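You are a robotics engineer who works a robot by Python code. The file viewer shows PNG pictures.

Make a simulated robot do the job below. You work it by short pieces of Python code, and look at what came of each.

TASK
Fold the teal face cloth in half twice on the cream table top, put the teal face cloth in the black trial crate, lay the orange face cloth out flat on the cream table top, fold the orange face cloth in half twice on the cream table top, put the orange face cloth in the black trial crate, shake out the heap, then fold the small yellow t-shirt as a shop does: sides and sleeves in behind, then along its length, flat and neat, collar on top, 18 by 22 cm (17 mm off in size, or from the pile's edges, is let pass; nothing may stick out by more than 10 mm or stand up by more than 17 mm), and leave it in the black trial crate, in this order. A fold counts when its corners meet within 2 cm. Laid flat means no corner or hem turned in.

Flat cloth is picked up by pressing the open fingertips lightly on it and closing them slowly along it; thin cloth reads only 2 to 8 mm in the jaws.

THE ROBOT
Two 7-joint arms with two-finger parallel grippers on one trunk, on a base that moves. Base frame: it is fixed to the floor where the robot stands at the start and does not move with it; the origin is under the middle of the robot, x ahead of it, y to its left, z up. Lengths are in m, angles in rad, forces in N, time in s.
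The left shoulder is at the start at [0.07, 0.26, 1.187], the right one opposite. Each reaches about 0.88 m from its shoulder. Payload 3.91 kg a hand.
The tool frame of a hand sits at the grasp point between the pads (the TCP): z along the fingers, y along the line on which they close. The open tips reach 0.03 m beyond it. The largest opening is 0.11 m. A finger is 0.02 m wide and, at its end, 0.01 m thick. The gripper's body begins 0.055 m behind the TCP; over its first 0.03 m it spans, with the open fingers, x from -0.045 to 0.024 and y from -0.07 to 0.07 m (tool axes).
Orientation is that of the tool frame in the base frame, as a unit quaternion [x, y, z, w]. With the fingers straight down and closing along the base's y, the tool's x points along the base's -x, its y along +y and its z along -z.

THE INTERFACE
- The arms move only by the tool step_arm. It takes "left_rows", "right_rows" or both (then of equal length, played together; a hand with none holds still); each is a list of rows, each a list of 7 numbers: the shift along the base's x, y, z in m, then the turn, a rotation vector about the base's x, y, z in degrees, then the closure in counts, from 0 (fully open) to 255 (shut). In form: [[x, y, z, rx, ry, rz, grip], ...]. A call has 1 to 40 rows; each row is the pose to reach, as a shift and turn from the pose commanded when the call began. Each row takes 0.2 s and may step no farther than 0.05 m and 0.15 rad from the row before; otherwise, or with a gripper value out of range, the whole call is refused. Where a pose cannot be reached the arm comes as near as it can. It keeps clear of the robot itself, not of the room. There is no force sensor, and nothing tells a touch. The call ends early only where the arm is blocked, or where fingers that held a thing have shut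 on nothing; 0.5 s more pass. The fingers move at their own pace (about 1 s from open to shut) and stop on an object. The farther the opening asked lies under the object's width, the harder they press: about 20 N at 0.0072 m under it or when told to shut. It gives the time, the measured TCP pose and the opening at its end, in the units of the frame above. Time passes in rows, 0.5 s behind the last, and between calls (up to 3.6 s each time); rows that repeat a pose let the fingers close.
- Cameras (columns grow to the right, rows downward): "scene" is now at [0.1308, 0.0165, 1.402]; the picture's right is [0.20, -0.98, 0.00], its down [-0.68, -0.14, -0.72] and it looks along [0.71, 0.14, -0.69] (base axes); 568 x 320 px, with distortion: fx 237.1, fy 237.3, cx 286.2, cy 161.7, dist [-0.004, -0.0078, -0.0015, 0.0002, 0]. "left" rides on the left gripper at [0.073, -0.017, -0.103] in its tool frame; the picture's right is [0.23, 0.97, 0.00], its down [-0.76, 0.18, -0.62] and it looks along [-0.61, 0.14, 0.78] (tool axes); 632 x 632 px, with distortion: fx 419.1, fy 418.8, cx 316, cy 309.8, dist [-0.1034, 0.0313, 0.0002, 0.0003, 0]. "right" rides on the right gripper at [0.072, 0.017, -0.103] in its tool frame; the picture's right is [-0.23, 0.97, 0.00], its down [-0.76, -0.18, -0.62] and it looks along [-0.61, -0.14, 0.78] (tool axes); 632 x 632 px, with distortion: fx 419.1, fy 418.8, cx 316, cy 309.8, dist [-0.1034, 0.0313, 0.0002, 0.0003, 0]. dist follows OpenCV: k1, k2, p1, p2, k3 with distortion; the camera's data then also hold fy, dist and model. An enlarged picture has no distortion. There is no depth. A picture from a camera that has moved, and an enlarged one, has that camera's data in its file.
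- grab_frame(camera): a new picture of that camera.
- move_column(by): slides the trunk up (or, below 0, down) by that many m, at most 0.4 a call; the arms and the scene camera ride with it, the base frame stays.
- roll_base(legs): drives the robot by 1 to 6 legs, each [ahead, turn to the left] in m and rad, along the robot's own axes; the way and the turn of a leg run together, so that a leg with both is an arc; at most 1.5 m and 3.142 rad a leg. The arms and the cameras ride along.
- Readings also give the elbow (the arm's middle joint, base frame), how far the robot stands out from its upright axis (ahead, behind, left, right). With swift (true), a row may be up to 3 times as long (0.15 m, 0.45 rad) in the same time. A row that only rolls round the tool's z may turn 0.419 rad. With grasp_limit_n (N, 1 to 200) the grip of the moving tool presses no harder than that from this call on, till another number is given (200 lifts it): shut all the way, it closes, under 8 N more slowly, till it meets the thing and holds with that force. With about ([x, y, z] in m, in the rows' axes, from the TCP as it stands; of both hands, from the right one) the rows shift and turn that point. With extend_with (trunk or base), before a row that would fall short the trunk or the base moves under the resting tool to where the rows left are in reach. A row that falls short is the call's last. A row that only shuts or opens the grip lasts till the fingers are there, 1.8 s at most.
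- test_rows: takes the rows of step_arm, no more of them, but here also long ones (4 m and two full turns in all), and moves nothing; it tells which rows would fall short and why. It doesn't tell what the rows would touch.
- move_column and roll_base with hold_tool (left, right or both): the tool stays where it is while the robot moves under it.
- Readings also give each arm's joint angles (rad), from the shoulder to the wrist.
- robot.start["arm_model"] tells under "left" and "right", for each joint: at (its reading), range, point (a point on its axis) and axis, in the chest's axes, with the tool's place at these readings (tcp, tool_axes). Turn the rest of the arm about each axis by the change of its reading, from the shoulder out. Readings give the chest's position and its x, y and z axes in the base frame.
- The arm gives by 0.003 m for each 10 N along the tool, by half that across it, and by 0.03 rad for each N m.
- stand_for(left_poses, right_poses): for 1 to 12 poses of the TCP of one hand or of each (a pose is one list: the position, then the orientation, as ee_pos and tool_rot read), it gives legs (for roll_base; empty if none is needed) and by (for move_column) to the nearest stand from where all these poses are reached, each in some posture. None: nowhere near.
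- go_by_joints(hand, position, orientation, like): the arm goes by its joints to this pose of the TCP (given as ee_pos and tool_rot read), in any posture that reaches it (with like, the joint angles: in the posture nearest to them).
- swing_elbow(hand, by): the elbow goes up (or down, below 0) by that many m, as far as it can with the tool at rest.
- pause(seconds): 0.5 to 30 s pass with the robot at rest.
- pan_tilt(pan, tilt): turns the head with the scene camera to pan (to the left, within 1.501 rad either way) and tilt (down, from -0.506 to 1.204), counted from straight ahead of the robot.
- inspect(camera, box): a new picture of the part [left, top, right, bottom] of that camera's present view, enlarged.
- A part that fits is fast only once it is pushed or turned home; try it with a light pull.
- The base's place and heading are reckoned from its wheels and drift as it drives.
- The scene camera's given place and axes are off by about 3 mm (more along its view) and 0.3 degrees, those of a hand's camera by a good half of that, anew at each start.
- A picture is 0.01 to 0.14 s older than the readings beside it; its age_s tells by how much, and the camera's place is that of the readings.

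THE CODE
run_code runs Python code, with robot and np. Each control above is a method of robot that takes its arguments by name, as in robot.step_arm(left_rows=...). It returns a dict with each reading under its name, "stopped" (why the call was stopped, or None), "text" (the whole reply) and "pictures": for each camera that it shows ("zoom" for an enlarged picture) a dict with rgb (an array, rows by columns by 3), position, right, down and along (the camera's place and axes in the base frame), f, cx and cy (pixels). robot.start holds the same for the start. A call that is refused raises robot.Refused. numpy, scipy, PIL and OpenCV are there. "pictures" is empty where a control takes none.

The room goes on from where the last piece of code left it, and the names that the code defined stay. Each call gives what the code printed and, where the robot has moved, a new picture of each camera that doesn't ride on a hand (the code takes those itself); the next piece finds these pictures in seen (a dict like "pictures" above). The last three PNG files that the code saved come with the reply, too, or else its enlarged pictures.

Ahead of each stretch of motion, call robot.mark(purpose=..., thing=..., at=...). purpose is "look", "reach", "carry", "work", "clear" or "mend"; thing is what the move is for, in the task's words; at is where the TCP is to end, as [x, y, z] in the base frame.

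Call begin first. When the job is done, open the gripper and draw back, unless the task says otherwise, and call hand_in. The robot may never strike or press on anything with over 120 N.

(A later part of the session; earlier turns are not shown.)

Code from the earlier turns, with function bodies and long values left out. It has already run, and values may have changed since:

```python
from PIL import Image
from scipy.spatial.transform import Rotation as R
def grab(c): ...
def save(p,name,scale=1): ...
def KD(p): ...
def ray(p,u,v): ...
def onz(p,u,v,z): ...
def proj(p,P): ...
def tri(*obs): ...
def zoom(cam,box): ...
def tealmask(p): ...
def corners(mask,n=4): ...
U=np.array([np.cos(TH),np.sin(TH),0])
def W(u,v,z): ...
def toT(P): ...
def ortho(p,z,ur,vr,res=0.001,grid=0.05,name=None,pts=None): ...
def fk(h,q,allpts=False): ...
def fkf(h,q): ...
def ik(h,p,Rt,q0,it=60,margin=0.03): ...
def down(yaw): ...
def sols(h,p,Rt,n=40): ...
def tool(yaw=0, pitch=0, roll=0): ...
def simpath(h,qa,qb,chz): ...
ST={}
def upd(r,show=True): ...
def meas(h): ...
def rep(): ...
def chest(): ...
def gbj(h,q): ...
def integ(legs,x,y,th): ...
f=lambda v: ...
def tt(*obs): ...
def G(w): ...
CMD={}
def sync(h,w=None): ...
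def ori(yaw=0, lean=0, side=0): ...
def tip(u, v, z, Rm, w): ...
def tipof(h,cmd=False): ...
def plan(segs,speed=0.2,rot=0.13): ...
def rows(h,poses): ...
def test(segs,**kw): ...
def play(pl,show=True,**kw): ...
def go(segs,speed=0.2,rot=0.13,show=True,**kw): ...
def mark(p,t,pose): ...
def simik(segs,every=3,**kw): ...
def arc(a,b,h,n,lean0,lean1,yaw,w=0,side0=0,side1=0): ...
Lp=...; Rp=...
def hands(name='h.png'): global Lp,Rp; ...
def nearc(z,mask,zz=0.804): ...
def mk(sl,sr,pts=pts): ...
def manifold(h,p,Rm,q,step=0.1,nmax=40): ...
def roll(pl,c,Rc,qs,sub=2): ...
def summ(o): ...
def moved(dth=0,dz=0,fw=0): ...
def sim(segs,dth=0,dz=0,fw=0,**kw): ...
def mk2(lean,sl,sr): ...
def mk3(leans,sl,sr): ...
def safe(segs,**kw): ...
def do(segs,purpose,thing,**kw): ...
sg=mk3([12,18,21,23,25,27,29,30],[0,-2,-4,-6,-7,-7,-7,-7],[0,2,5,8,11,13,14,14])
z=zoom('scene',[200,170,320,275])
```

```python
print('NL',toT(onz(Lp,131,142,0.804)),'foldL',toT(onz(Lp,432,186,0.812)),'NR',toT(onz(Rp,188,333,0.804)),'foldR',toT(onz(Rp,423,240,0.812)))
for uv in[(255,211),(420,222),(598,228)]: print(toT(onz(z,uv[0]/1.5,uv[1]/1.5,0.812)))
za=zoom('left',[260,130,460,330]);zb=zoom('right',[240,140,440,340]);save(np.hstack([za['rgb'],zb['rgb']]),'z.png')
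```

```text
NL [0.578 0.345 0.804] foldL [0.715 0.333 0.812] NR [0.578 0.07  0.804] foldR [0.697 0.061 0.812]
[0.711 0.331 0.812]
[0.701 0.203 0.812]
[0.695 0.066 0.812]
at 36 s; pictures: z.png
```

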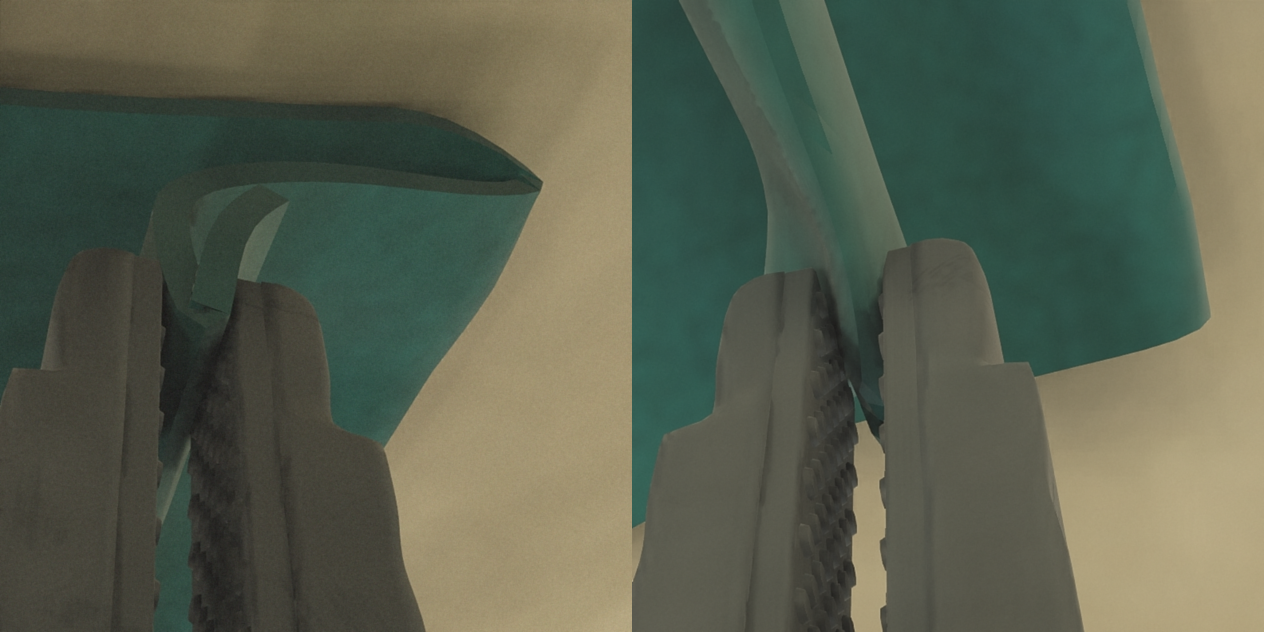

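```python
a=ori(-90,30,-7);b=ori(-90,30,14)
sg=[dict(L=tip(0.634,0.327,0.822,a,0),R=tip(0.631,0.092,0.822,b,0),v=0.06)]
do(sg,'work','teal face cloth')
sg=[dict(L=tip(0.630,0.327,0.826,a,0.04),R=tip(0.627,0.092,0.826,b,0.04),n=3),
    dict(L=tip(0.615,0.329,0.85,a,0.05),R=tip(0.612,0.088,0.85,b,0.05),n=2),
    dict(L=tip(0.615,0.335,0.89,ori(-90,22,-7),0.05),R=tip(0.612,0.05,0.89,ori(-90,22,8),0.05))]
do(sg,'clear','teal face cloth')
hands()
z=zoom('scene',[200,190,320,275]);save(z,'z.png',2)
```

```text
l q2min 0.04 elb v 0.383..0.383 q5 -0.13..-0.12 q6 -0.98..-0.94 q7 -1.34..-1.33 emax 0.0003 end [-0.495  0.038 -0.061  1.97  -0.118 -0.938 -1.344]
   r q2min 0.32 elb v -0.245..-0.243 q5 0.69..0.70 q6 -1.19..-1.16 q7 2.70..2.71 emax 0.0002 end [ 0.356  0.324 -1.734  1.763  0.698 -1.164  2.71 ]
2 rows: every row is in reach
l tcpT [0.6181, 0.3305, 0.8478] w 0.0062 elbT [0.221 0.383 1.072] q [-0.497, 0.038, -0.059, 1.972, -0.12, -0.941, -1.34]
r tcpT [0.6159, 0.0855, 0.8478] w 0.0062 elbT [ 0.48  -0.242  1.068] q [0.312, 0.323, -1.679, 1.765, 0.716, -1.148, 2.641]
t 37.3 base [0.2766, 0.1645, 0.197] chest [0.2737, 0.1684, 1.4195] out [0.34, 0.28, 0.33, 0.41]
l tip [0.633, 0.3273, 0.822] err [-1.   0.3 -0. ]
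r tip [0.6308, 0.0918, 0.8226] err [-0.2 -0.2  0.6]
   l q2min 0.04 elb v 0.383..0.399 q5 -1.44..-0.12 q6 -1.28..-0.94 q7 -1.34..-0.24 emax 0.0003 end [-0.326  0.043  0.228  2.209 -1.436 -1.278 -0.239]
   r q2min 0.30 elb v -0.255..-0.236 q5 0.73..1.11 q6 -1.54..-1.15 q7 2.38..2.63 emax 0.0002 end [ 0.517  0.354 -1.896  2.06   1.109 -1.542  2.383]
7 rows: every row is in reach
STOPPED: stopped in row 5 (left hand): the arm was blocked; the commanded pose is now the measured one
time_s: 39.4
left_ee_pos: [0.5292, 0.4413, 0.8632]
left_tool_rot: [0.59, 0.764, 0.158, 0.211]
left_gripper_width: 0.0499
left_joint angles: [-0.464, 0.335, -0.391, 2.04, 0.098, -0.969, -1.08]
left_elbow: [0.135, 0.522, 1.084]
right_ee_pos: [0.5768, 0.2036, 0.8628]
right_tool_rot: [0.63, 0.724, 0.272, 0.069]
right_gripper_width: 0.0499
right_joint angles: [0.323, 0.316, -1.747, 1.824, 0.894, -1.194, 2.515]
right_elbow: [0.521, -0.138, 1.068]
left joints allow a turn about the tool's z of: [2.443, -1.92]
right joints allow a turn about the tool's z of: [1.396, -6.283]
trunk travel left (down, up): [-0.929, 0.011]
robot x, y, heading: [0.2768, 0.1645, 0.199]
stands out: [0.35, 0.28, 0.44, 0.41]
chest position: [0.2767, 0.167, 1.4197]
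chest axes: [[0.9803, 0.1974, -0.0018], [-0.1974, 0.9803, 0.0015], [0.0021, -0.0011, 1.0]]
head pan, tilt: [-0.002, 1.0]
stopped in row 5 (left hand): the arm was blocked; the commanded pose is now the measured one
time_s: 39.4
left_ee_pos: [0.5292, 0.4413, 0.8632]
left_tool_rot: [0.59, 0.764, 0.158, 0.211]
left_gripper_width: 0.0499
left_joint angles: [-0.464, 0.335, -0.391, 2.04, 0.098, -0.969, -1.08]
left_elbow: [0.135, 0.522, 1.084]
right_ee_pos: [0.5768, 0.2036, 0.8628]
right_tool_rot: [0.63, 0.724, 0.272, 0.069]
right_gripper_width: 0.0499
right_joint angles: [0.323, 0.316, -1.747, 1.824, 0.894, -1.194, 2.515]
right_elbow: [0.521, -0.138, 1.068]
left joints allow a turn about the tool's z of: [2.443, -1.92]
right joints allow a turn about the tool's z of: [1.396, -6.283]
trunk travel left (down, up): [-0.929, 0.011]
robot x, y, heading: [0.2768, 0.1645, 0.199]
stands out: [0.35, 0.28, 0.44, 0.41]
chest position: [0.2767, 0.167, 1.4197]
chest axes: [[0.9803, 0.1974, -0.0018], [-0.1974, 0.9803, 0.0015], [0.0021, -0.0011, 1.0]]
head pan, tilt: [-0.002, 1.0]
stopped in row 5 (left hand): the arm was blocked; the commanded pose is now the measured one
l tcpT [0.6073, 0.3255, 0.8632] w 0.0499 elbT [0.237 0.484 1.084] q [-0.464, 0.335, -0.391, 2.04, 0.098, -0.969, -1.08]
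r tcpT [0.606, 0.0831, 0.8628] w 0.0499 elbT [ 0.482 -0.24   1.068] q [0.323, 0.316, -1.747, 1.824, 0.894, -1.194, 2.515]
t 39.4 base [0.2768, 0.1645, 0.199] chest [0.2767, 0.167, 1.4197] out [0.35, 0.28, 0.44, 0.41]
l tip [0.6222, 0.3223, 0.8374] err [0. 0. 0.]
r tip [0.6209, 0.0895, 0.8375] err [0. 0. 0.]
at 40 s; pictures: scene, h.png, z.png
```

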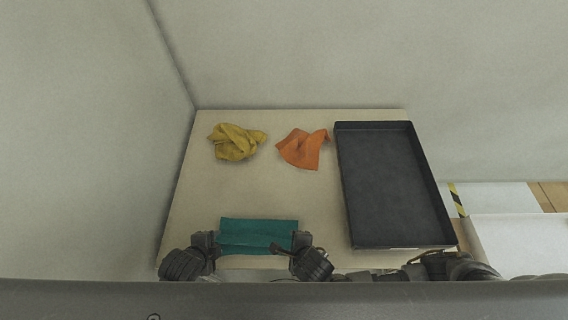

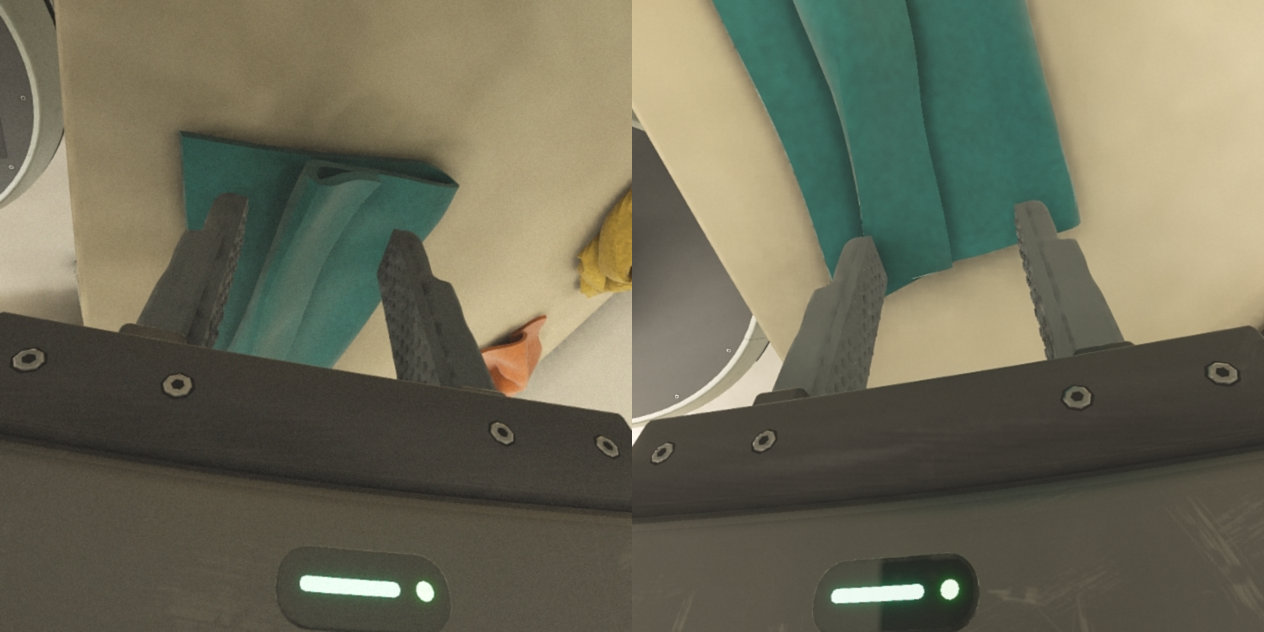

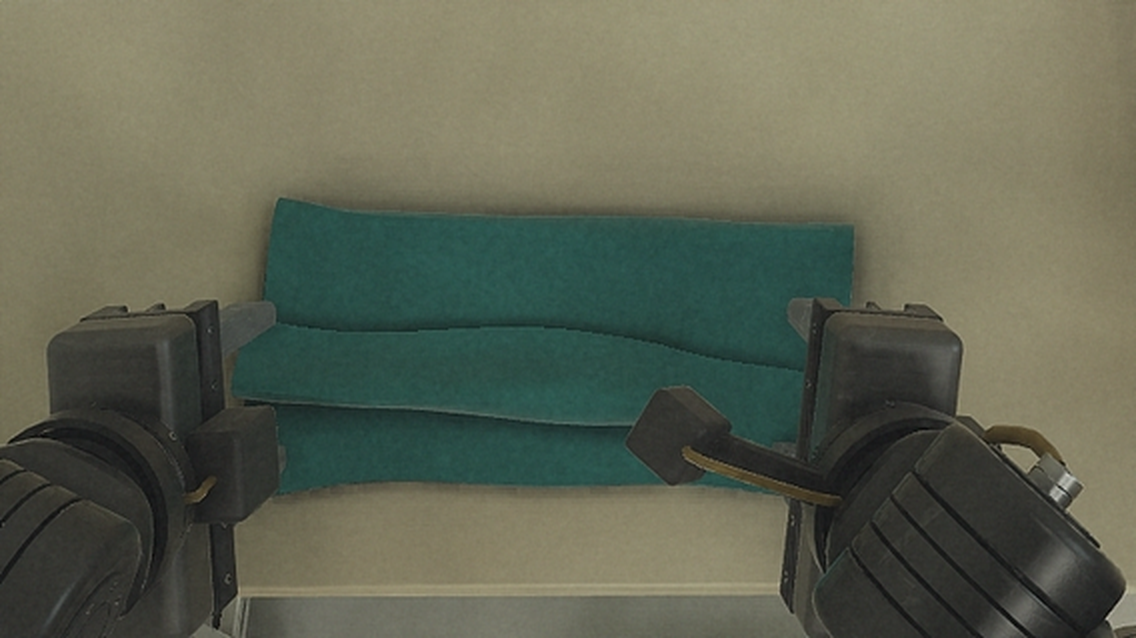

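```python
c,Rc=chest()
q=np.array([-0.497,0.038,-0.059,1.972,-0.12,-0.941,-1.34])
sv=dict(CMD);CMD['left']=tip(0.634,0.327,0.822,ori(-90,30,-7),0)
pl=plan([dict(L=s['L']) for s in sg],speed=0.05)
CMD.update(sv)
def smin(h,q):
    t,_,pts,axs=fkf(h,q);J=np.vstack([np.cross(axs,t-pts).T,0.2*axs.T]);return np.linalg.svd(J)[1][-1]
for p,Rm,w in pl['left']:
    q,e,pts=ik('left',Rc.T@(p-c),Rc.T@Rm,q);print(toT(p+0.03*Rm[:,2]),q,pts[3],'%.4f'%smin('left',q))
for nm,P,uvs in(('L',Lp,[(181,131,.804),(308,160,.81),(381,181,.811),(458,183,.808)]),('R',Rp,[(258,289,.81),(320,268,.811),(447,227,.808)])):
    print(nm,[toT(onz(P,*uv)).round(3).tolist() for uv in uvs])
for q,pts in manifold('left',*CMD['left'][:2],ST['left_joint angles'],0.25): print(q,'elb',pts[3],'%.4f'%smin('left',q))
```

```text
[0.63  0.327 0.826] [-0.511  0.041 -0.059  1.99  -0.126 -0.939 -1.338] [-0.088  0.274 -0.345] 0.0400
[0.625 0.328 0.834] [-0.529  0.043 -0.057  2.024 -0.132 -0.955 -1.332] [-0.094  0.275 -0.342] 0.0379
[0.62  0.328 0.842] [-0.546  0.046 -0.055  2.058 -0.139 -0.971 -1.324] [-0.1    0.276 -0.339] 0.0359
[0.615 0.329 0.85 ] [-0.563  0.049 -0.053  2.092 -0.146 -0.987 -1.316] [-0.106  0.277 -0.336] 0.0339
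[0.615 0.33  0.858] [-0.55   0.061 -0.044  2.123 -0.198 -1.054 -1.26 ] [-0.101  0.282 -0.338] 0.0276
[0.615 0.331 0.866] [-0.532  0.078 -0.029  2.151 -0.288 -1.119 -1.169] [-0.095  0.288 -0.341] 0.0216
[0.615 0.333 0.874] [-0.506  0.095  0.003  2.178 -0.451 -1.18  -1.017] [-0.086  0.296 -0.344] 0.0161
[0.615 0.334 0.882] [-0.457  0.103  0.071  2.2   -0.765 -1.233 -0.748] [-0.068  0.301 -0.351] 0.0116
[0.615 0.335 0.89 ] [-0.34   0.133  0.133  2.214 -1.334 -1.261 -0.21 ] [-0.026  0.314 -0.363] 0.0095
L [[0.578, 0.345, 0.804], [0.625, 0.34, 0.81], [0.665, 0.332, 0.811], [0.72, 0.331, 0.808]]
R [[0.598, 0.074, 0.81], [0.627, 0.07, 0.811], [0.701, 0.057, 0.808]]
[-0.496 -0.35   0.335  2.035 -0.391 -0.996 -1.627] elb [-0.075  0.14  -0.33 ] 0.0347
[-0.527 -0.215  0.187  2.037 -0.296 -0.983 -1.517] elb [-0.09   0.185 -0.336] 0.0355
[-0.539 -0.075  0.044  2.039 -0.198 -0.973 -1.407] elb [-0.097  0.233 -0.34 ] 0.0361
[-0.533  0.067 -0.098  2.039 -0.099 -0.967 -1.296] elb [-0.095  0.282 -0.341] 0.0365
[-0.508  0.205 -0.242  2.04   0.    -0.966 -1.188] elb [-0.085  0.33  -0.34 ] 0.0367
[-0.464  0.336 -0.391  2.039  0.097 -0.967 -1.081] elb [-0.066  0.374 -0.336] 0.0366
[-0.402  0.455 -0.548  2.039  0.19  -0.973 -0.978] elb [-0.042  0.412 -0.33 ] 0.0363
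[-0.321  0.559 -0.714  2.037  0.278 -0.981 -0.88 ] elb [-0.012  0.443 -0.322] 0.0359
[-0.223  0.644 -0.887  2.036  0.358 -0.991 -0.787] elb [ 0.019  0.468 -0.314] 0.0353
[-0.111  0.709 -1.066  2.034  0.432 -1.003 -0.7  ] elb [ 0.051  0.486 -0.305] 0.0346
[ 0.01   0.755 -1.25   2.032  0.499 -1.016 -0.618] elb [ 0.083  0.498 -0.295] 0.0338
[ 0.138  0.784 -1.436  2.03   0.561 -1.03  -0.539] elb [ 0.114  0.505 -0.286] 0.0329
[ 0.269  0.795 -1.624  2.028  0.619 -1.045 -0.461] elb [ 0.145  0.508 -0.277] 0.0320
[ 0.401  0.79  -1.812  2.026  0.675 -1.062 -0.381] elb [ 0.175  0.508 -0.268] 0.0309
[ 0.53   0.768 -1.998  2.023  0.73  -1.08  -0.298] elb [ 0.206  0.502 -0.258] 0.0297
[ 0.653  0.728 -2.183  2.021  0.784 -1.101 -0.209] elb [ 0.238  0.493 -0.248] 0.0283
[ 0.767  0.671 -2.363  2.018  0.837 -1.124 -0.11 ] elb [ 0.269  0.478 -0.238] 0.0267
[ 0.868  0.596 -2.536  2.015  0.885 -1.151  0.001] elb [ 0.3    0.458 -0.228] 0.0250
at 40 s; pictures: none, as the robot has not moved
```

```python
robot.mark(purpose='mend',thing='teal face cloth',at=ST['left_ee_pos'])
upd(robot.swing_elbow(hand='left',by=-0.005))
if toT(ST['left_elbow'])[1]<0.45:
    robot.mark(purpose='mend',thing='teal face cloth',at=(np.array(ST['left_ee_pos'])-0.07*U).tolist())
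    upd(robot.roll_base(legs=[[-0.07,0]]))
sync('left');sync('right')
z=zoom('scene',[200,180,320,265]);save(z,'z.png',2);hands()
```

```text
l tcpT [0.6049, 0.3263, 0.8634] w 0.0499 elbT [0.237 0.483 1.084] q [-0.464, 0.335, -0.391, 2.039, 0.098, -0.969, -1.082]
r tcpT [0.6038, 0.0839, 0.8643] w 0.0499 elbT [ 0.484 -0.239  1.068] q [0.325, 0.316, -1.749, 1.826, 0.899, -1.194, 2.513]
t 40.1 base [0.2763, 0.1644, 0.199] chest [0.2733, 0.1669, 1.4197] out [0.35, 0.28, 0.44, 0.41]
at 40 s; pictures: scene, z.png, h.png
```

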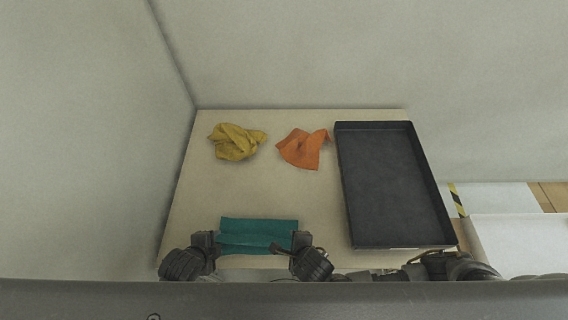

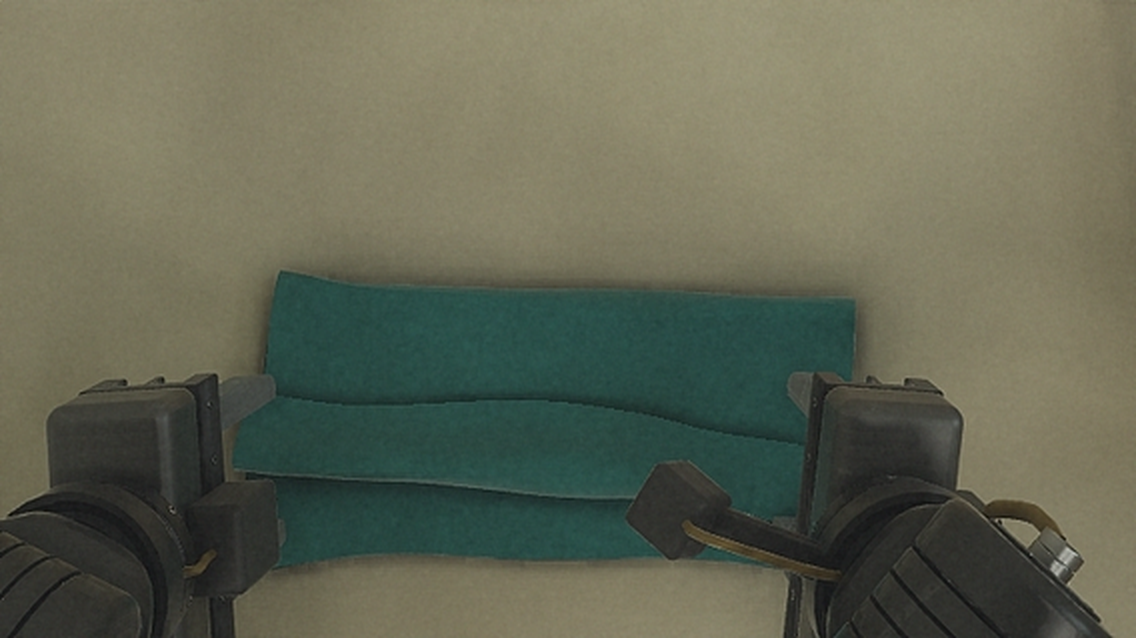

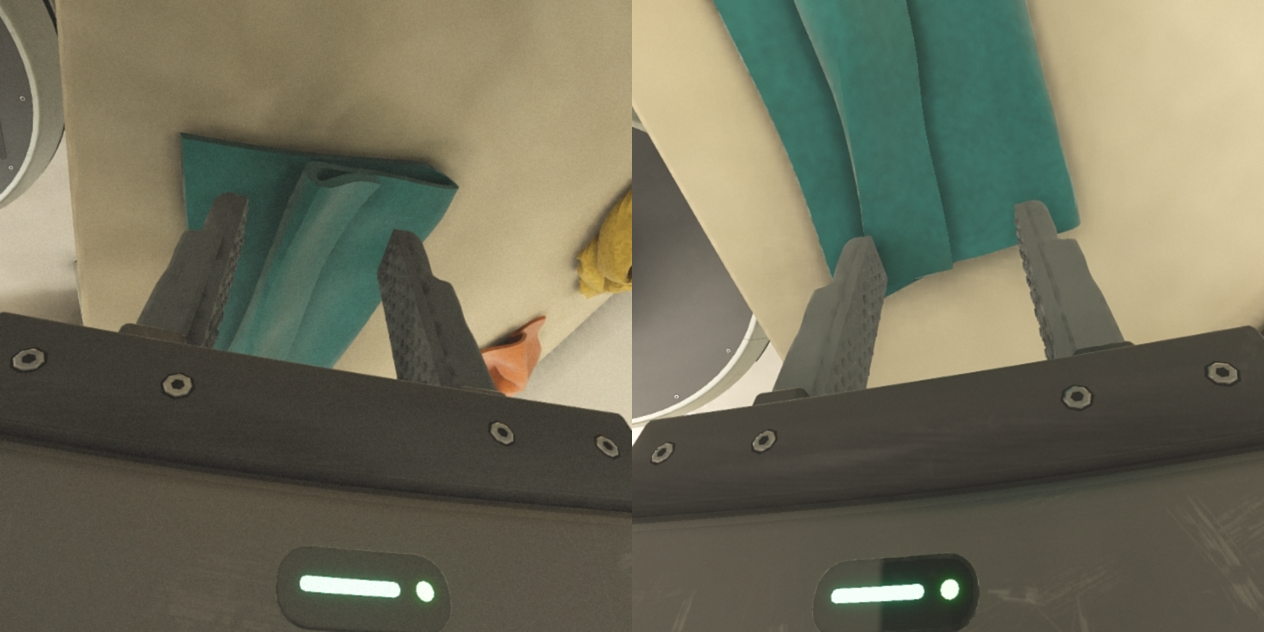

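```python
robot.mark(purpose='mend',thing='teal face cloth',at=(np.array(ST['left_ee_pos'])-0.07*U).tolist())
r=upd(robot.roll_base(legs=[[-0.07,0]]))
sync('left');sync('right');hands()
for nm,P in(('L',Lp),('R',Rp)): ortho(P,0.809,(0.52,0.76),(0.02,0.40),res=0.0005,grid=0.02,name='o%s.png'%nm)
```

```text
STOPPED: stopped in leg 1: the robot was blocked; the commanded pose is now the measured one
time_s: 42.2
left_ee_pos: [0.4864, 0.4316, 0.8632]
left_tool_rot: [0.591, 0.763, 0.158, 0.211]
left_gripper_width: 0.0499
left_joint angles: [-0.463, 0.333, -0.391, 2.039, 0.098, -0.969, -1.082]
left_elbow: [0.094, 0.513, 1.084]
right_ee_pos: [0.5324, 0.1937, 0.864]
right_tool_rot: [0.631, 0.722, 0.274, 0.07]
right_gripper_width: 0.0499
right_joint angles: [0.325, 0.316, -1.749, 1.826, 0.897, -1.194, 2.513]
right_elbow: [0.477, -0.147, 1.068]
trunk travel left (down, up): [-0.93, 0.01]
robot x, y, heading: [0.2305, 0.1577, 0.195]
stands out: [0.35, 0.28, 0.44, 0.41]
chest position: [0.2312, 0.158, 1.4197]
chest axes: [[0.981, 0.1939, 0.0], [-0.1939, 0.981, 0.0014], [0.0003, -0.0014, 1.0]]
head pan, tilt: [-0.002, 1.0]
stopped in leg 1: the robot was blocked; the commanded pose is now the measured one
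l tcpT [0.5634, 0.3247, 0.8632] w 0.0499 elbT [0.195 0.484 1.084] q [-0.463, 0.333, -0.391, 2.039, 0.098, -0.969, -1.082]
r tcpT [0.5605, 0.0824, 0.864] w 0.0499 elbT [ 0.438 -0.24   1.068] q [0.325, 0.316, -1.749, 1.826, 0.897, -1.194, 2.513]
t 42.2 base [0.2305, 0.1577, 0.195] chest [0.2312, 0.158, 1.4197] out [0.35, 0.28, 0.44, 0.41]
at 42 s; pictures: scene, h.png, oL.png, oR.png
```

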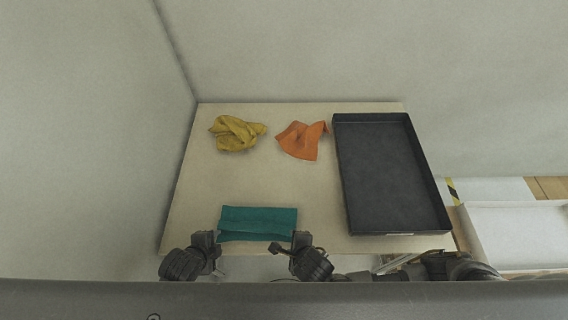

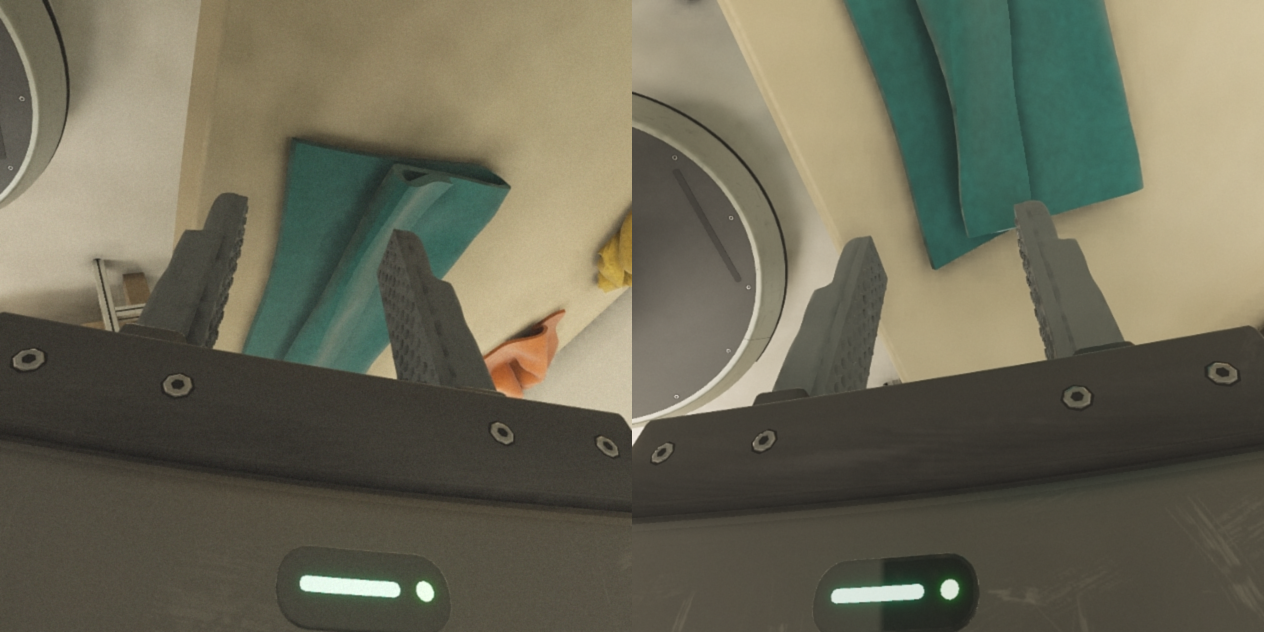

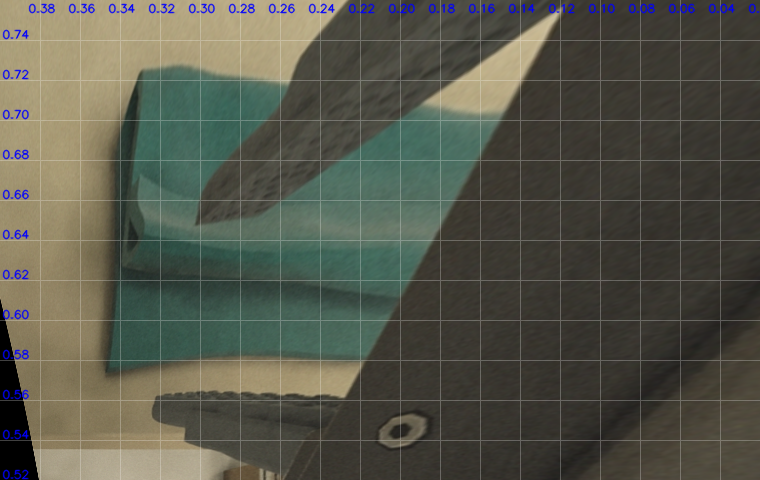

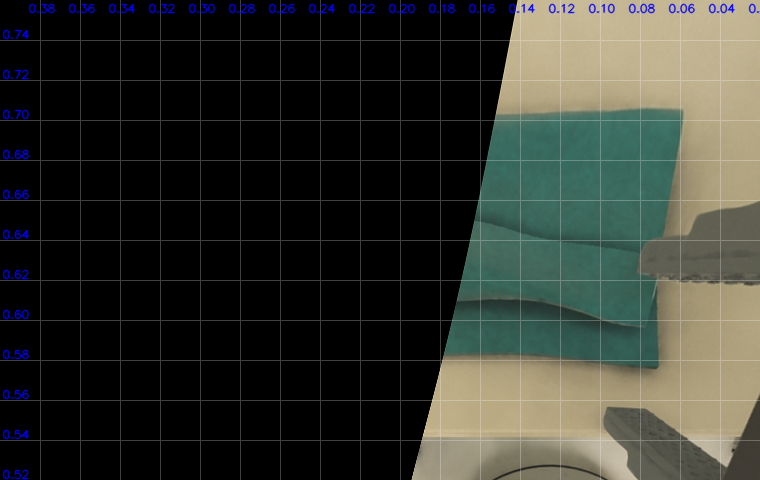

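```python
def solve(h,pose,qinit):
    c,Rc=chest();return ik(h,Rc.T@(pose[0]-c),Rc.T@pose[1],qinit)
def jpath(h,qb):
    c,Rc=chest();qa=np.array(ST[h+'_joint angles'])
    for s in np.linspace(0,1,6):
        t,Rm,pts,_=fkf(h,qa+(qb-qa)*s);print('  tip',toT(c+Rc@(t+0.03*Rm[:,2])),'elb',toT(c+Rc@pts[3]))
PL=tip(0.655,0.315,0.845,ori(-90,5),0.03)
qL,e,pts=solve('left',PL,[-0.1,0.0,0,1.8,-0.3,-1.5,-1.2]);print(qL,e,pts[3],smin('left',qL));jpath('left',qL)
for q,pts in manifold('left',*PL[:2],qL,0.4): print(q,'elb',pts[3],'%.4f'%smin('left',q))
sg=[dict(L=tip(0.60,0.305,0.84,ori(-90,28,-12),0.05)),dict(L=PL)]
simik(sg,every=1,speed=0.1)
PR=tip(0.627,0.095,0.845,ori(-90,5,5),0.03)
simik([dict(R=PR)],every=1,speed=0.1)
```

```text
[-0.078 -0.019 -0.062  1.823 -0.31  -1.664 -1.196] 2.6076674106653133e-05 [ 0.071  0.251 -0.379] 0.06027267702444356
  tip [0.578 0.321 0.838] elb [0.195 0.482 1.084]
  tip [0.599 0.324 0.831] elb [0.22  0.458 1.068]
  tip [0.618 0.326 0.829] elb [0.246 0.433 1.056]
  tip [0.633 0.325 0.83 ] elb [0.274 0.409 1.047]
  tip [0.645 0.321 0.836] elb [0.302 0.384 1.042]
  tip [0.655 0.315 0.845] elb [0.331 0.359 1.041]
[ 0.025 -0.185  0.309  1.737 -1.267 -1.735 -0.625] elb [ 0.109  0.2   -0.373] 0.0452
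[-0.025 -0.126  0.181  1.778 -0.952 -1.697 -0.81 ] elb [ 0.091  0.218 -0.377] 0.0522
[-0.06  -0.072  0.06   1.807 -0.632 -1.675 -1.003] elb [ 0.078  0.235 -0.379] 0.0573
[-0.078 -0.019 -0.062  1.823 -0.31  -1.664 -1.196] elb [ 0.071  0.251 -0.379] 0.0603
[-0.078  0.032 -0.185  1.829  0.014 -1.661 -1.389] elb [ 0.071  0.266 -0.38 ] 0.0610
[-0.058  0.079 -0.309  1.822  0.337 -1.665 -1.581] elb [ 0.077  0.28  -0.379] 0.0597
[-0.021  0.121 -0.433  1.805  0.658 -1.676 -1.774] elb [ 0.09   0.293 -0.378] 0.0563
[ 0.032  0.159 -0.558  1.775  0.977 -1.699 -1.966] elb [ 0.108  0.304 -0.375] 0.0509
[ 0.102  0.196 -0.691  1.733  1.29  -1.739 -2.151] elb [ 0.132  0.314 -0.371] 0.0439
l 1 q [-0.423  0.341 -0.367  2.026 -0.043 -0.985 -0.955] elb [-0.052  0.376 -0.34 ] elbT v 0.485 e 0.0003
l 2 q [-0.382  0.342 -0.337  2.01  -0.197 -0.991 -0.824] elb [-0.037  0.377 -0.345] elbT v 0.486 e 0.0003
l 3 q [-0.285  0.295 -0.254  1.989 -0.498 -1.161 -0.644] elb [-0.004  0.362 -0.358] elbT v 0.471 e 0.0001
l 4 q [-0.194  0.111 -0.027  1.928 -0.92  -1.342 -0.539] elb [ 0.028  0.301 -0.375] elbT v 0.410 e 0.0003
l 5 q [-0.089 -0.089  0.195  1.843 -1.153 -1.552 -0.605] elb [ 0.066  0.232 -0.379] elbT v 0.340 e 0.0001
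l 6 q [ 0.008 -0.168  0.271  1.751 -1.168 -1.722 -0.685] elb [ 0.103  0.205 -0.374] elbT v 0.313 e 0.0002
r 1 q [ 0.215  0.316 -1.408  1.844  0.447 -1.287  2.612] elb [ 0.153 -0.349 -0.36 ] elbT v -0.241 e 0.0001
r 2 q [ 0.069  0.207 -1.031  1.819  0.111 -1.383  2.547] elb [ 0.112 -0.312 -0.374] elbT v -0.204 e 0.0001
r 3 q [ 0.013  0.064 -0.784  1.761 -0.046 -1.499  2.42 ] elb [ 0.097 -0.263 -0.379] elbT v -0.155 e 0.0002
r 4 q [ 0.031 -0.051 -0.642  1.678 -0.106 -1.613  2.315] elb [ 0.106 -0.223 -0.376] elbT v -0.115 e 0.0002
at 42 s; pictures: none, as the robot has not moved
```

```python
PL=tip(0.655,0.315,0.858,ori(-90,5),0.05)
qL,e,pts=solve('left',PL,[-0.1,0.0,0,1.8,-0.2,-1.5,-1.2])
mark('mend','teal face cloth',PL);gbj('left',qL);sync('left')
do([dict(L=tip(0.657,0.315,0.835,ori(-90,0),0.03),R=tip(0.627,0.095,0.835,ori(-90,0,0),0.03))],'mend','teal face cloth',speed=0.1)
hands()
for nm,P in(('L',Lp),('R',Rp)): ortho(P,0.811,(0.52,0.76),(0.02,0.40),res=0.0005,grid=0.02,name='o%s.png'%nm)
```

```text
l tcpT [0.6524, 0.3148, 0.8881] w 0.0499 elbT [0.332 0.359 1.04 ] q [-0.075, -0.019, -0.079, 1.866, -0.272, -1.709, -1.218]
r tcpT [0.5603, 0.0836, 0.8642] w 0.0499 elbT [ 0.439 -0.24   1.068] q [0.325, 0.316, -1.751, 1.826, 0.899, -1.194, 2.512]
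t 43.8 base [0.2305, 0.1577, 0.195] chest [0.2307, 0.1597, 1.4196] out [0.44, 0.28, 0.32, 0.41]
   l q2min -0.04 elb v 0.353..0.358 q5 -0.27..-0.27 q6 -1.72..-1.71 q7 -1.25..-1.23 emax 0.0001 end [-0.027 -0.038 -0.053  1.74  -0.268 -1.72  -1.246]
   r q2min -0.08 elb v -0.240..-0.101 q5 -0.02..0.50 q6 -1.69..-1.29 q7 2.27..2.60 emax 0.0001 end [ 0.094 -0.08  -0.681  1.569 -0.023 -1.693  2.271]
5 rows: every row is in reach
l tcpT [0.6568, 0.3145, 0.8651] w 0.0298 elbT [0.35  0.353 1.041] q [-0.03, -0.04, -0.049, 1.742, -0.269, -1.717, -1.248]
r tcpT [0.6267, 0.0951, 0.8652] w 0.0298 elbT [ 0.386 -0.102  1.048] q [0.098, -0.077, -0.703, 1.569, 0.049, -1.693, 2.218]
t 45.4 base [0.2305, 0.1577, 0.195] chest [0.2305, 0.1592, 1.4196] out [0.45, 0.28, 0.32, 0.32]
l tip [0.6569, 0.3144, 0.8351] err [-0.1 -0.6  0.1]
r tip [0.6267, 0.0951, 0.8352] err [-0.3  0.1  0.2]
at 45 s; pictures: scene, h.png, oL.png, oR.png
```

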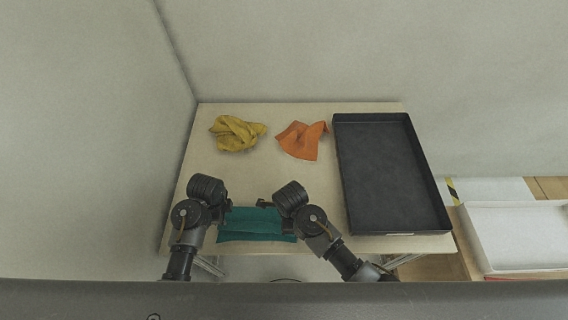

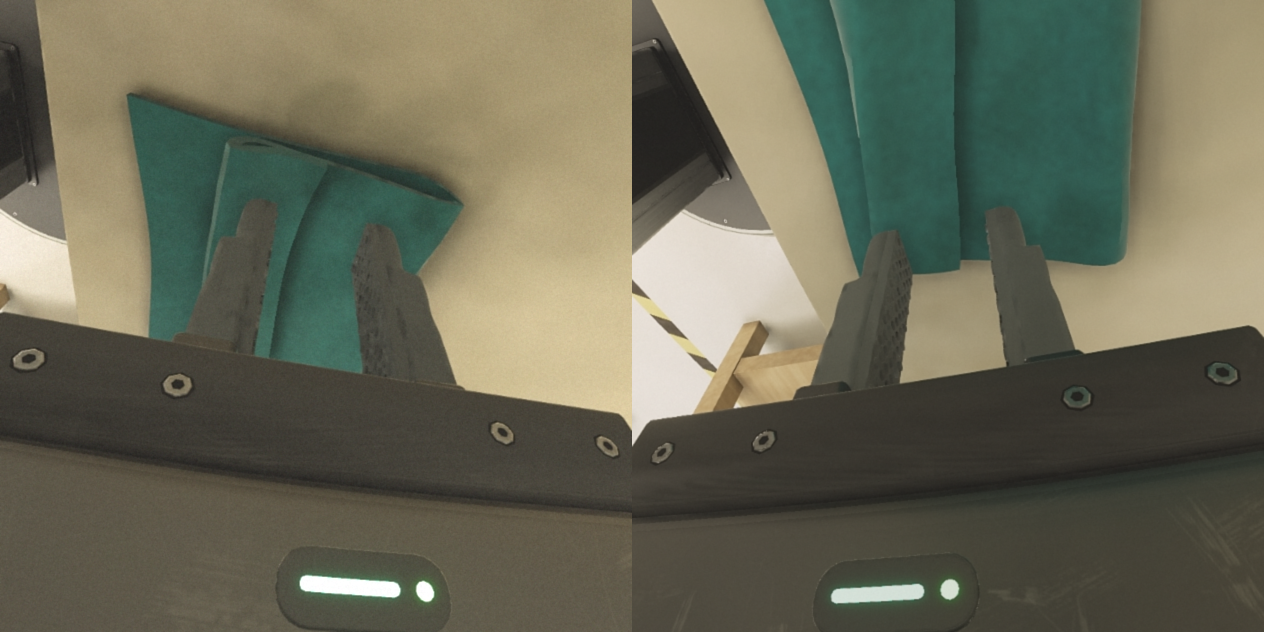

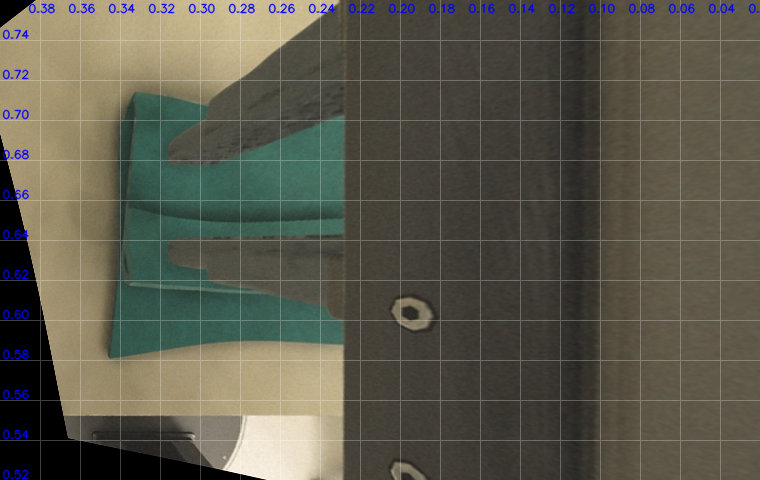

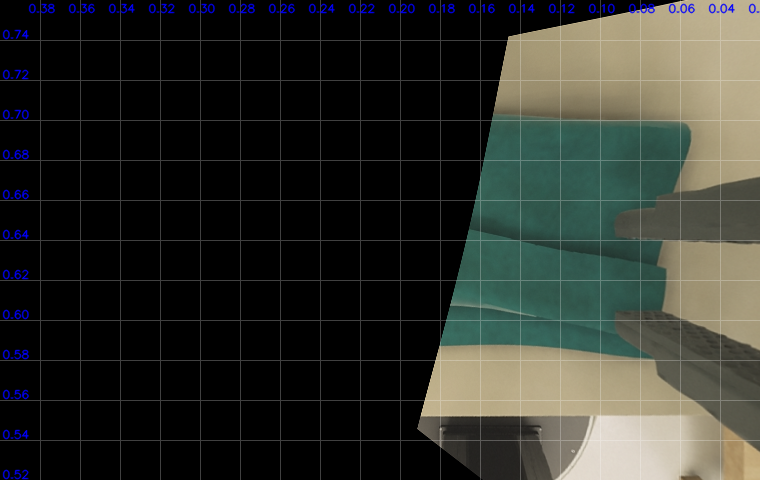

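```python
O=ori(-90)
sg=[dict(L=tip(0.671,0.308,0.83,O,0.0),R=tip(0.650,0.10,0.83,O,0.0),n=3),
    dict(L=tip(0.670,0.308,0.8125,O,0.0),R=tip(0.649,0.10,0.8115,O,0.0),v=0.06),
    dict(L=tip(0.585,0.308,0.8125,O,0.0),R=tip(0.572,0.10,0.8115,O,0.0),v=0.07),
    dict(L=tip(0.572,0.308,0.835,O,0.0),R=tip(0.56,0.10,0.835,O,0.0),v=0.08)]
simik(sg,every=4)
do(sg,'mend','teal face cloth')
hands()
```

```text
l 1 q [-0.014 -0.037 -0.058  1.72  -0.267 -1.713 -1.24 ] elb [ 0.095  0.244 -0.378] elbT v 0.353 e 0.0001
l 5 q [ 0.011 -0.02  -0.09   1.626 -0.26  -1.642 -1.213] elb [ 0.105  0.25  -0.378] elbT v 0.358 e 0.0002
l 9 q [-0.114 -0.009 -0.105  1.757 -0.264 -1.648 -1.197] elb [ 0.057  0.253 -0.379] elbT v 0.362 e 0.0002
l 13 q [-0.227 -0.    -0.117  1.893 -0.266 -1.672 -1.184] elb [ 0.015  0.256 -0.376] elbT v 0.366 e 0.0002
l 14 q [-0.245 -0.009 -0.11   1.943 -0.267 -1.705 -1.193] elb [ 0.008  0.253 -0.374] elbT v 0.363 e 0.0002
r 1 q [ 0.113 -0.088 -0.694  1.539  0.048 -1.683  2.214] elb [ 0.136 -0.207 -0.37 ] elbT v -0.099 e 0.0002
r 5 q [ 0.143 -0.112 -0.67   1.419  0.043 -1.602  2.198] elb [ 0.147 -0.199 -0.367] elbT v -0.090 e 0.0002
r 9 q [ 0.067 -0.059 -0.755  1.535  0.067 -1.626  2.253] elb [ 0.118 -0.216 -0.374] elbT v -0.108 e 0.0003
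r 13 q [ 0.017 -0.005 -0.846  1.66   0.091 -1.676  2.318] elb [ 0.097 -0.235 -0.378] elbT v -0.126 e 0.0000
r 14 q [ 0.013  0.006 -0.864  1.709  0.095 -1.715  2.333] elb [ 0.095 -0.239 -0.378] elbT v -0.130 e 0.0000
   l q2min -0.04 elb v 0.353..0.368 q5 -0.27..-0.26 q6 -1.71..-1.64 q7 -1.24..-1.18 emax 0.0002 end [-0.245 -0.009 -0.11   1.943 -0.267 -1.705 -1.193]
   r q2min -0.11 elb v -0.130..-0.090 q5 0.04..0.09 q6 -1.71..-1.60 q7 2.20..2.33 emax 0.0003 end [ 0.013  0.006 -0.864  1.709  0.095 -1.715  2.333]
14 rows: every row is in reach
l tcpT [0.5716, 0.308, 0.8651] w 0.0 elbT [0.267 0.362 1.045] q [-0.25, -0.014, -0.103, 1.948, -0.279, -1.702, -1.19]
r tcpT [0.5603, 0.1011, 0.8652] w 0.0 elbT [ 0.352 -0.129  1.041] q [0.016, 0.005, -0.873, 1.709, 0.127, -1.716, 2.307]
t 48.7 base [0.2305, 0.1577, 0.195] chest [0.2307, 0.1597, 1.4195] out [0.37, 0.28, 0.32, 0.33]
l tip [0.5717, 0.3079, 0.8351] err [-0.3 -0.1  0.1]
r tip [0.5603, 0.1012, 0.8352] err [0.3 1.2 0.2]
at 49 s; pictures: scene, h.png
```

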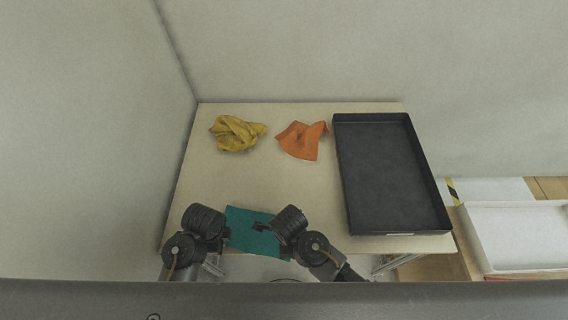

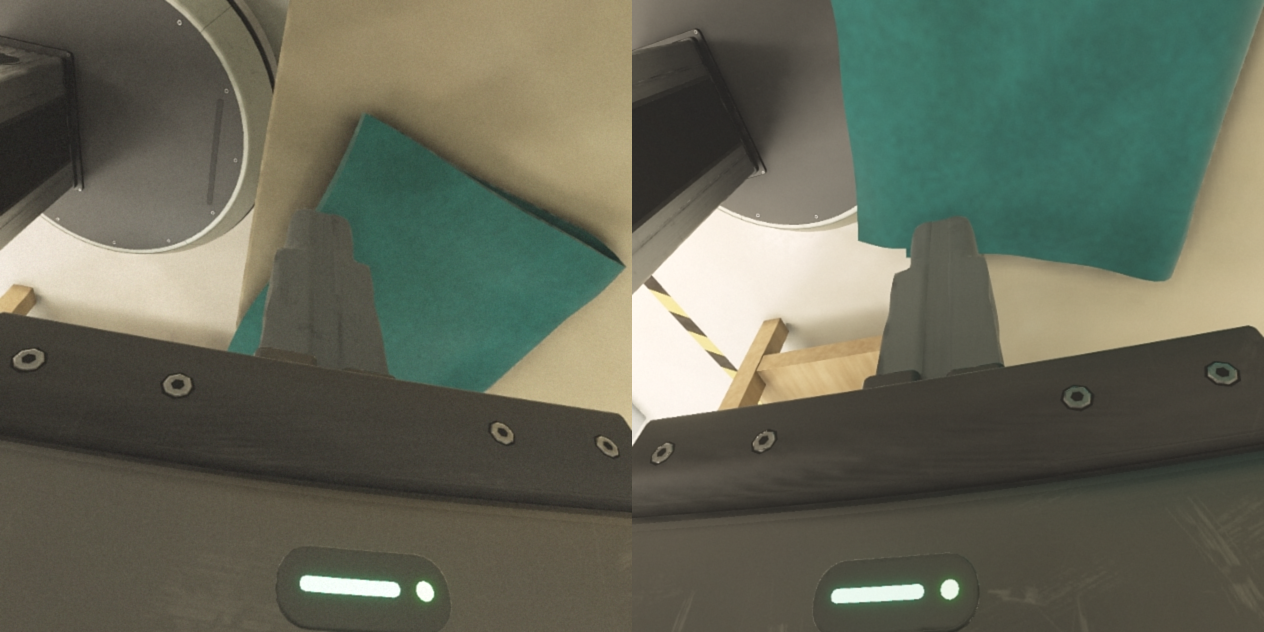

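```python
def mosaic(ps,z,ur,vr,res=0.0005,grid=0.02,name='o.png',pts=None):
    ims=[]
    for i,p in enumerate(ps):
        ortho(p,z,ur,vr,res=res,grid=grid,name='_t.png',pts=pts);ims.append(np.array(Image.open('_t.png')))
    import os;os.remove('_t.png')
    save(np.hstack(ims) if ims[0].shape[1]<=ims[0].shape[0]*1.2 else np.vstack(ims),name)
z=zoom('scene',[200,180,320,265])
mosaic([Lp,Rp,z],0.807,(0.48,0.74),(0.02,0.40))
```

```text
at 49 s; pictures: o.png
```

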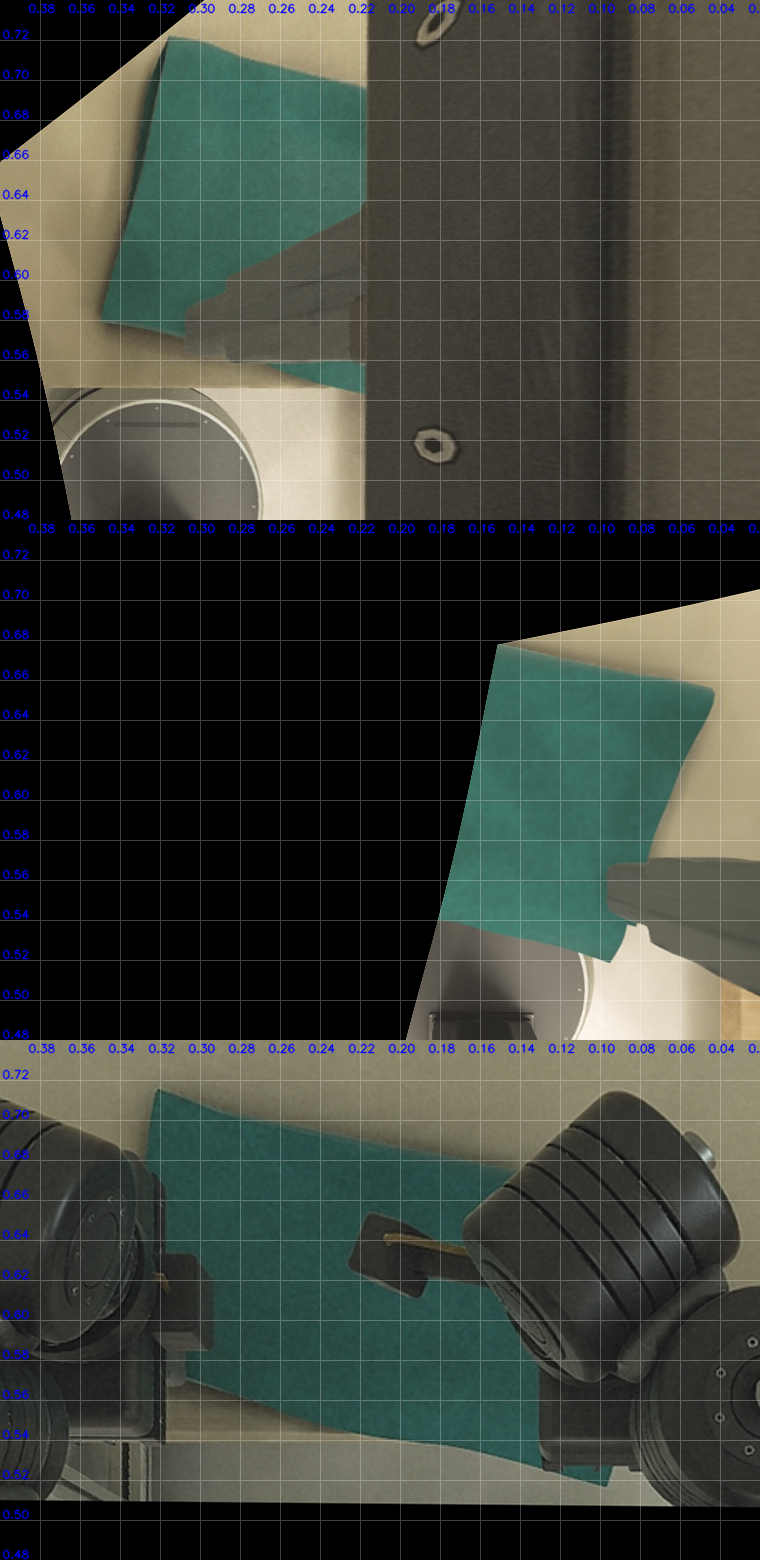

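```python
sg=[dict(R=tip(0.507,0.112,0.825,O,0.0),v=0.12),dict(R=tip(0.505,0.112,0.794,O,0.0),v=0.08),dict(R=tip(0.532,0.106,0.794,O,0.0),v=0.03)]
simik(sg,every=4)
do(sg,'mend','teal face cloth')
Rp=grab('right');za=zoom('right',[150,60,550,460]);save(np.hstack([Rp['rgb'],za['rgb']]),'h.png')
```

```text
r 1 q [ 0.002  0.027 -0.926  1.725  0.136 -1.707  2.354] elb [ 0.089 -0.246 -0.379] elbT v -0.136 e 0.0000
r 5 q [-0.029  0.052 -1.019  1.646  0.149 -1.587  2.434] elb [ 0.075 -0.253 -0.379] elbT v -0.144 e 0.0000
r 9 q [-0.02   0.031 -0.951  1.622  0.13  -1.586  2.385] elb [ 0.08  -0.247 -0.379] elbT v -0.137 e 0.0001
r 10 q [-0.017  0.026 -0.935  1.616  0.125 -1.586  2.373] elb [ 0.082 -0.245 -0.379] elbT v -0.136 e 0.0001
   r q2min 0.03 elb v -0.147..-0.136 q5 0.13..0.15 q6 -1.71..-1.59 q7 2.35..2.44 emax 0.0001 end [-0.017  0.026 -0.935  1.616  0.125 -1.586  2.373]
10 rows: every row is in reach
l tcpT [0.5721, 0.3081, 0.8649] w 0.0 elbT [0.267 0.362 1.045] q [-0.248, -0.014, -0.103, 1.946, -0.279, -1.702, -1.189]
r tcpT [0.5317, 0.1071, 0.8235] w 0.0 elbT [ 0.338 -0.134  1.041] q [-0.019, 0.019, -0.932, 1.611, 0.147, -1.587, 2.346]
t 51.1 base [0.2305, 0.1577, 0.195] chest [0.2309, 0.1598, 1.4196] out [0.37, 0.28, 0.32, 0.33]
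r tip [0.5315, 0.1071, 0.7935] err [-0.5  1.1 -0.5]
at 51 s; pictures: scene, h.png
```

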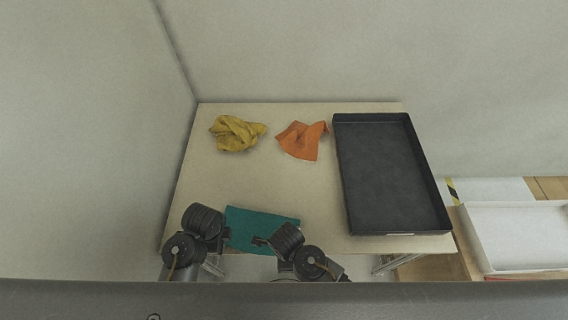

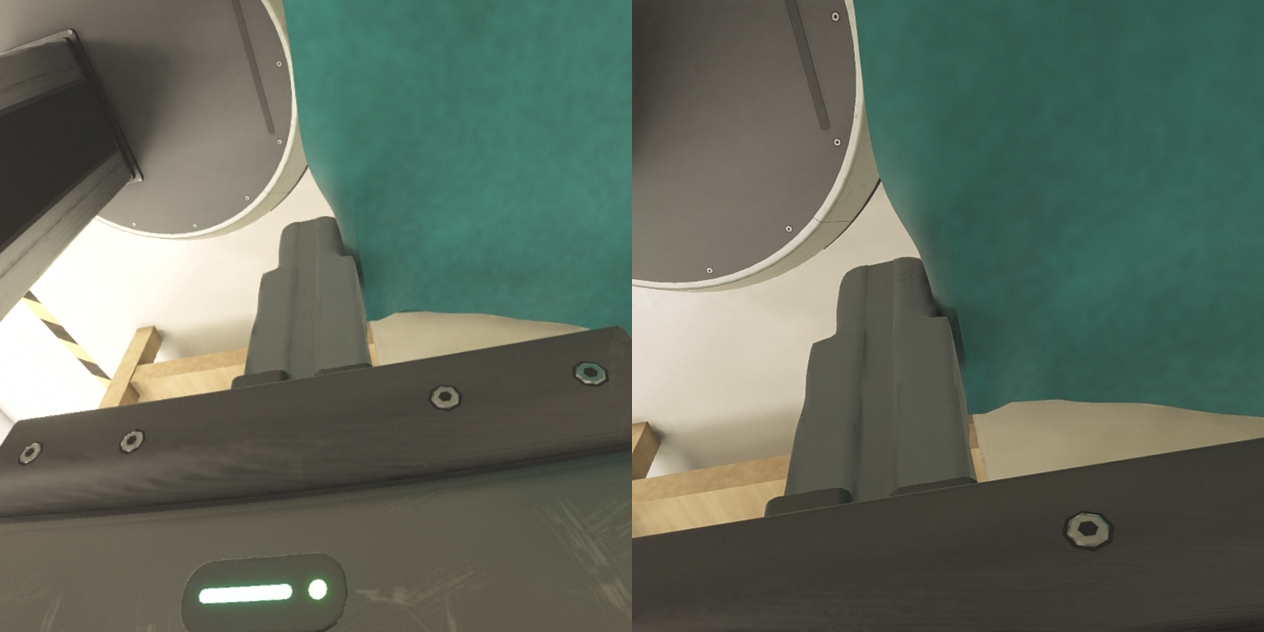

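```python
sg=[dict(R=tip(0.512,0.106,0.797,O,0.0),v=0.08),dict(R=tip(0.512,0.095,0.83,O,0.0),v=0.15),dict(R=tip(0.54,0.02,0.85,O,0.0),v=0.15)]
do(sg,'clear','teal face cloth')
Rp=grab('right');z=zoom('scene',[220,190,320,265])
mosaic([Rp,z],0.806,(0.48,0.74),(0.02,0.40));save(Rp,'h.png')
```

```text
r q2min 0.04 elb v -0.185..-0.140 q5 0.16..0.17 q6 -1.76..-1.59 q7 2.17..2.40 emax 0.0003 end [-0.106  0.146 -0.76   1.938  0.167 -1.763  2.169]
7 rows: every row is in reach
l tcpT [0.5722, 0.3081, 0.8649] w 0.0 elbT [0.267 0.362 1.045] q [-0.248, -0.014, -0.103, 1.946, -0.279, -1.703, -1.19]
r tcpT [0.5404, 0.0209, 0.8801] w 0.0 elbT [ 0.304 -0.179  1.041] q [-0.12, 0.129, -0.723, 1.937, 0.108, -1.765, 2.187]
t 53.1 base [0.2305, 0.1577, 0.195] chest [0.231, 0.16, 1.4193] out [0.37, 0.28, 0.32, 0.36]
r tip [0.5403, 0.0209, 0.8501] err [0.3 0.9 0.1]
at 53 s; pictures: scene, o.png, h.png
```

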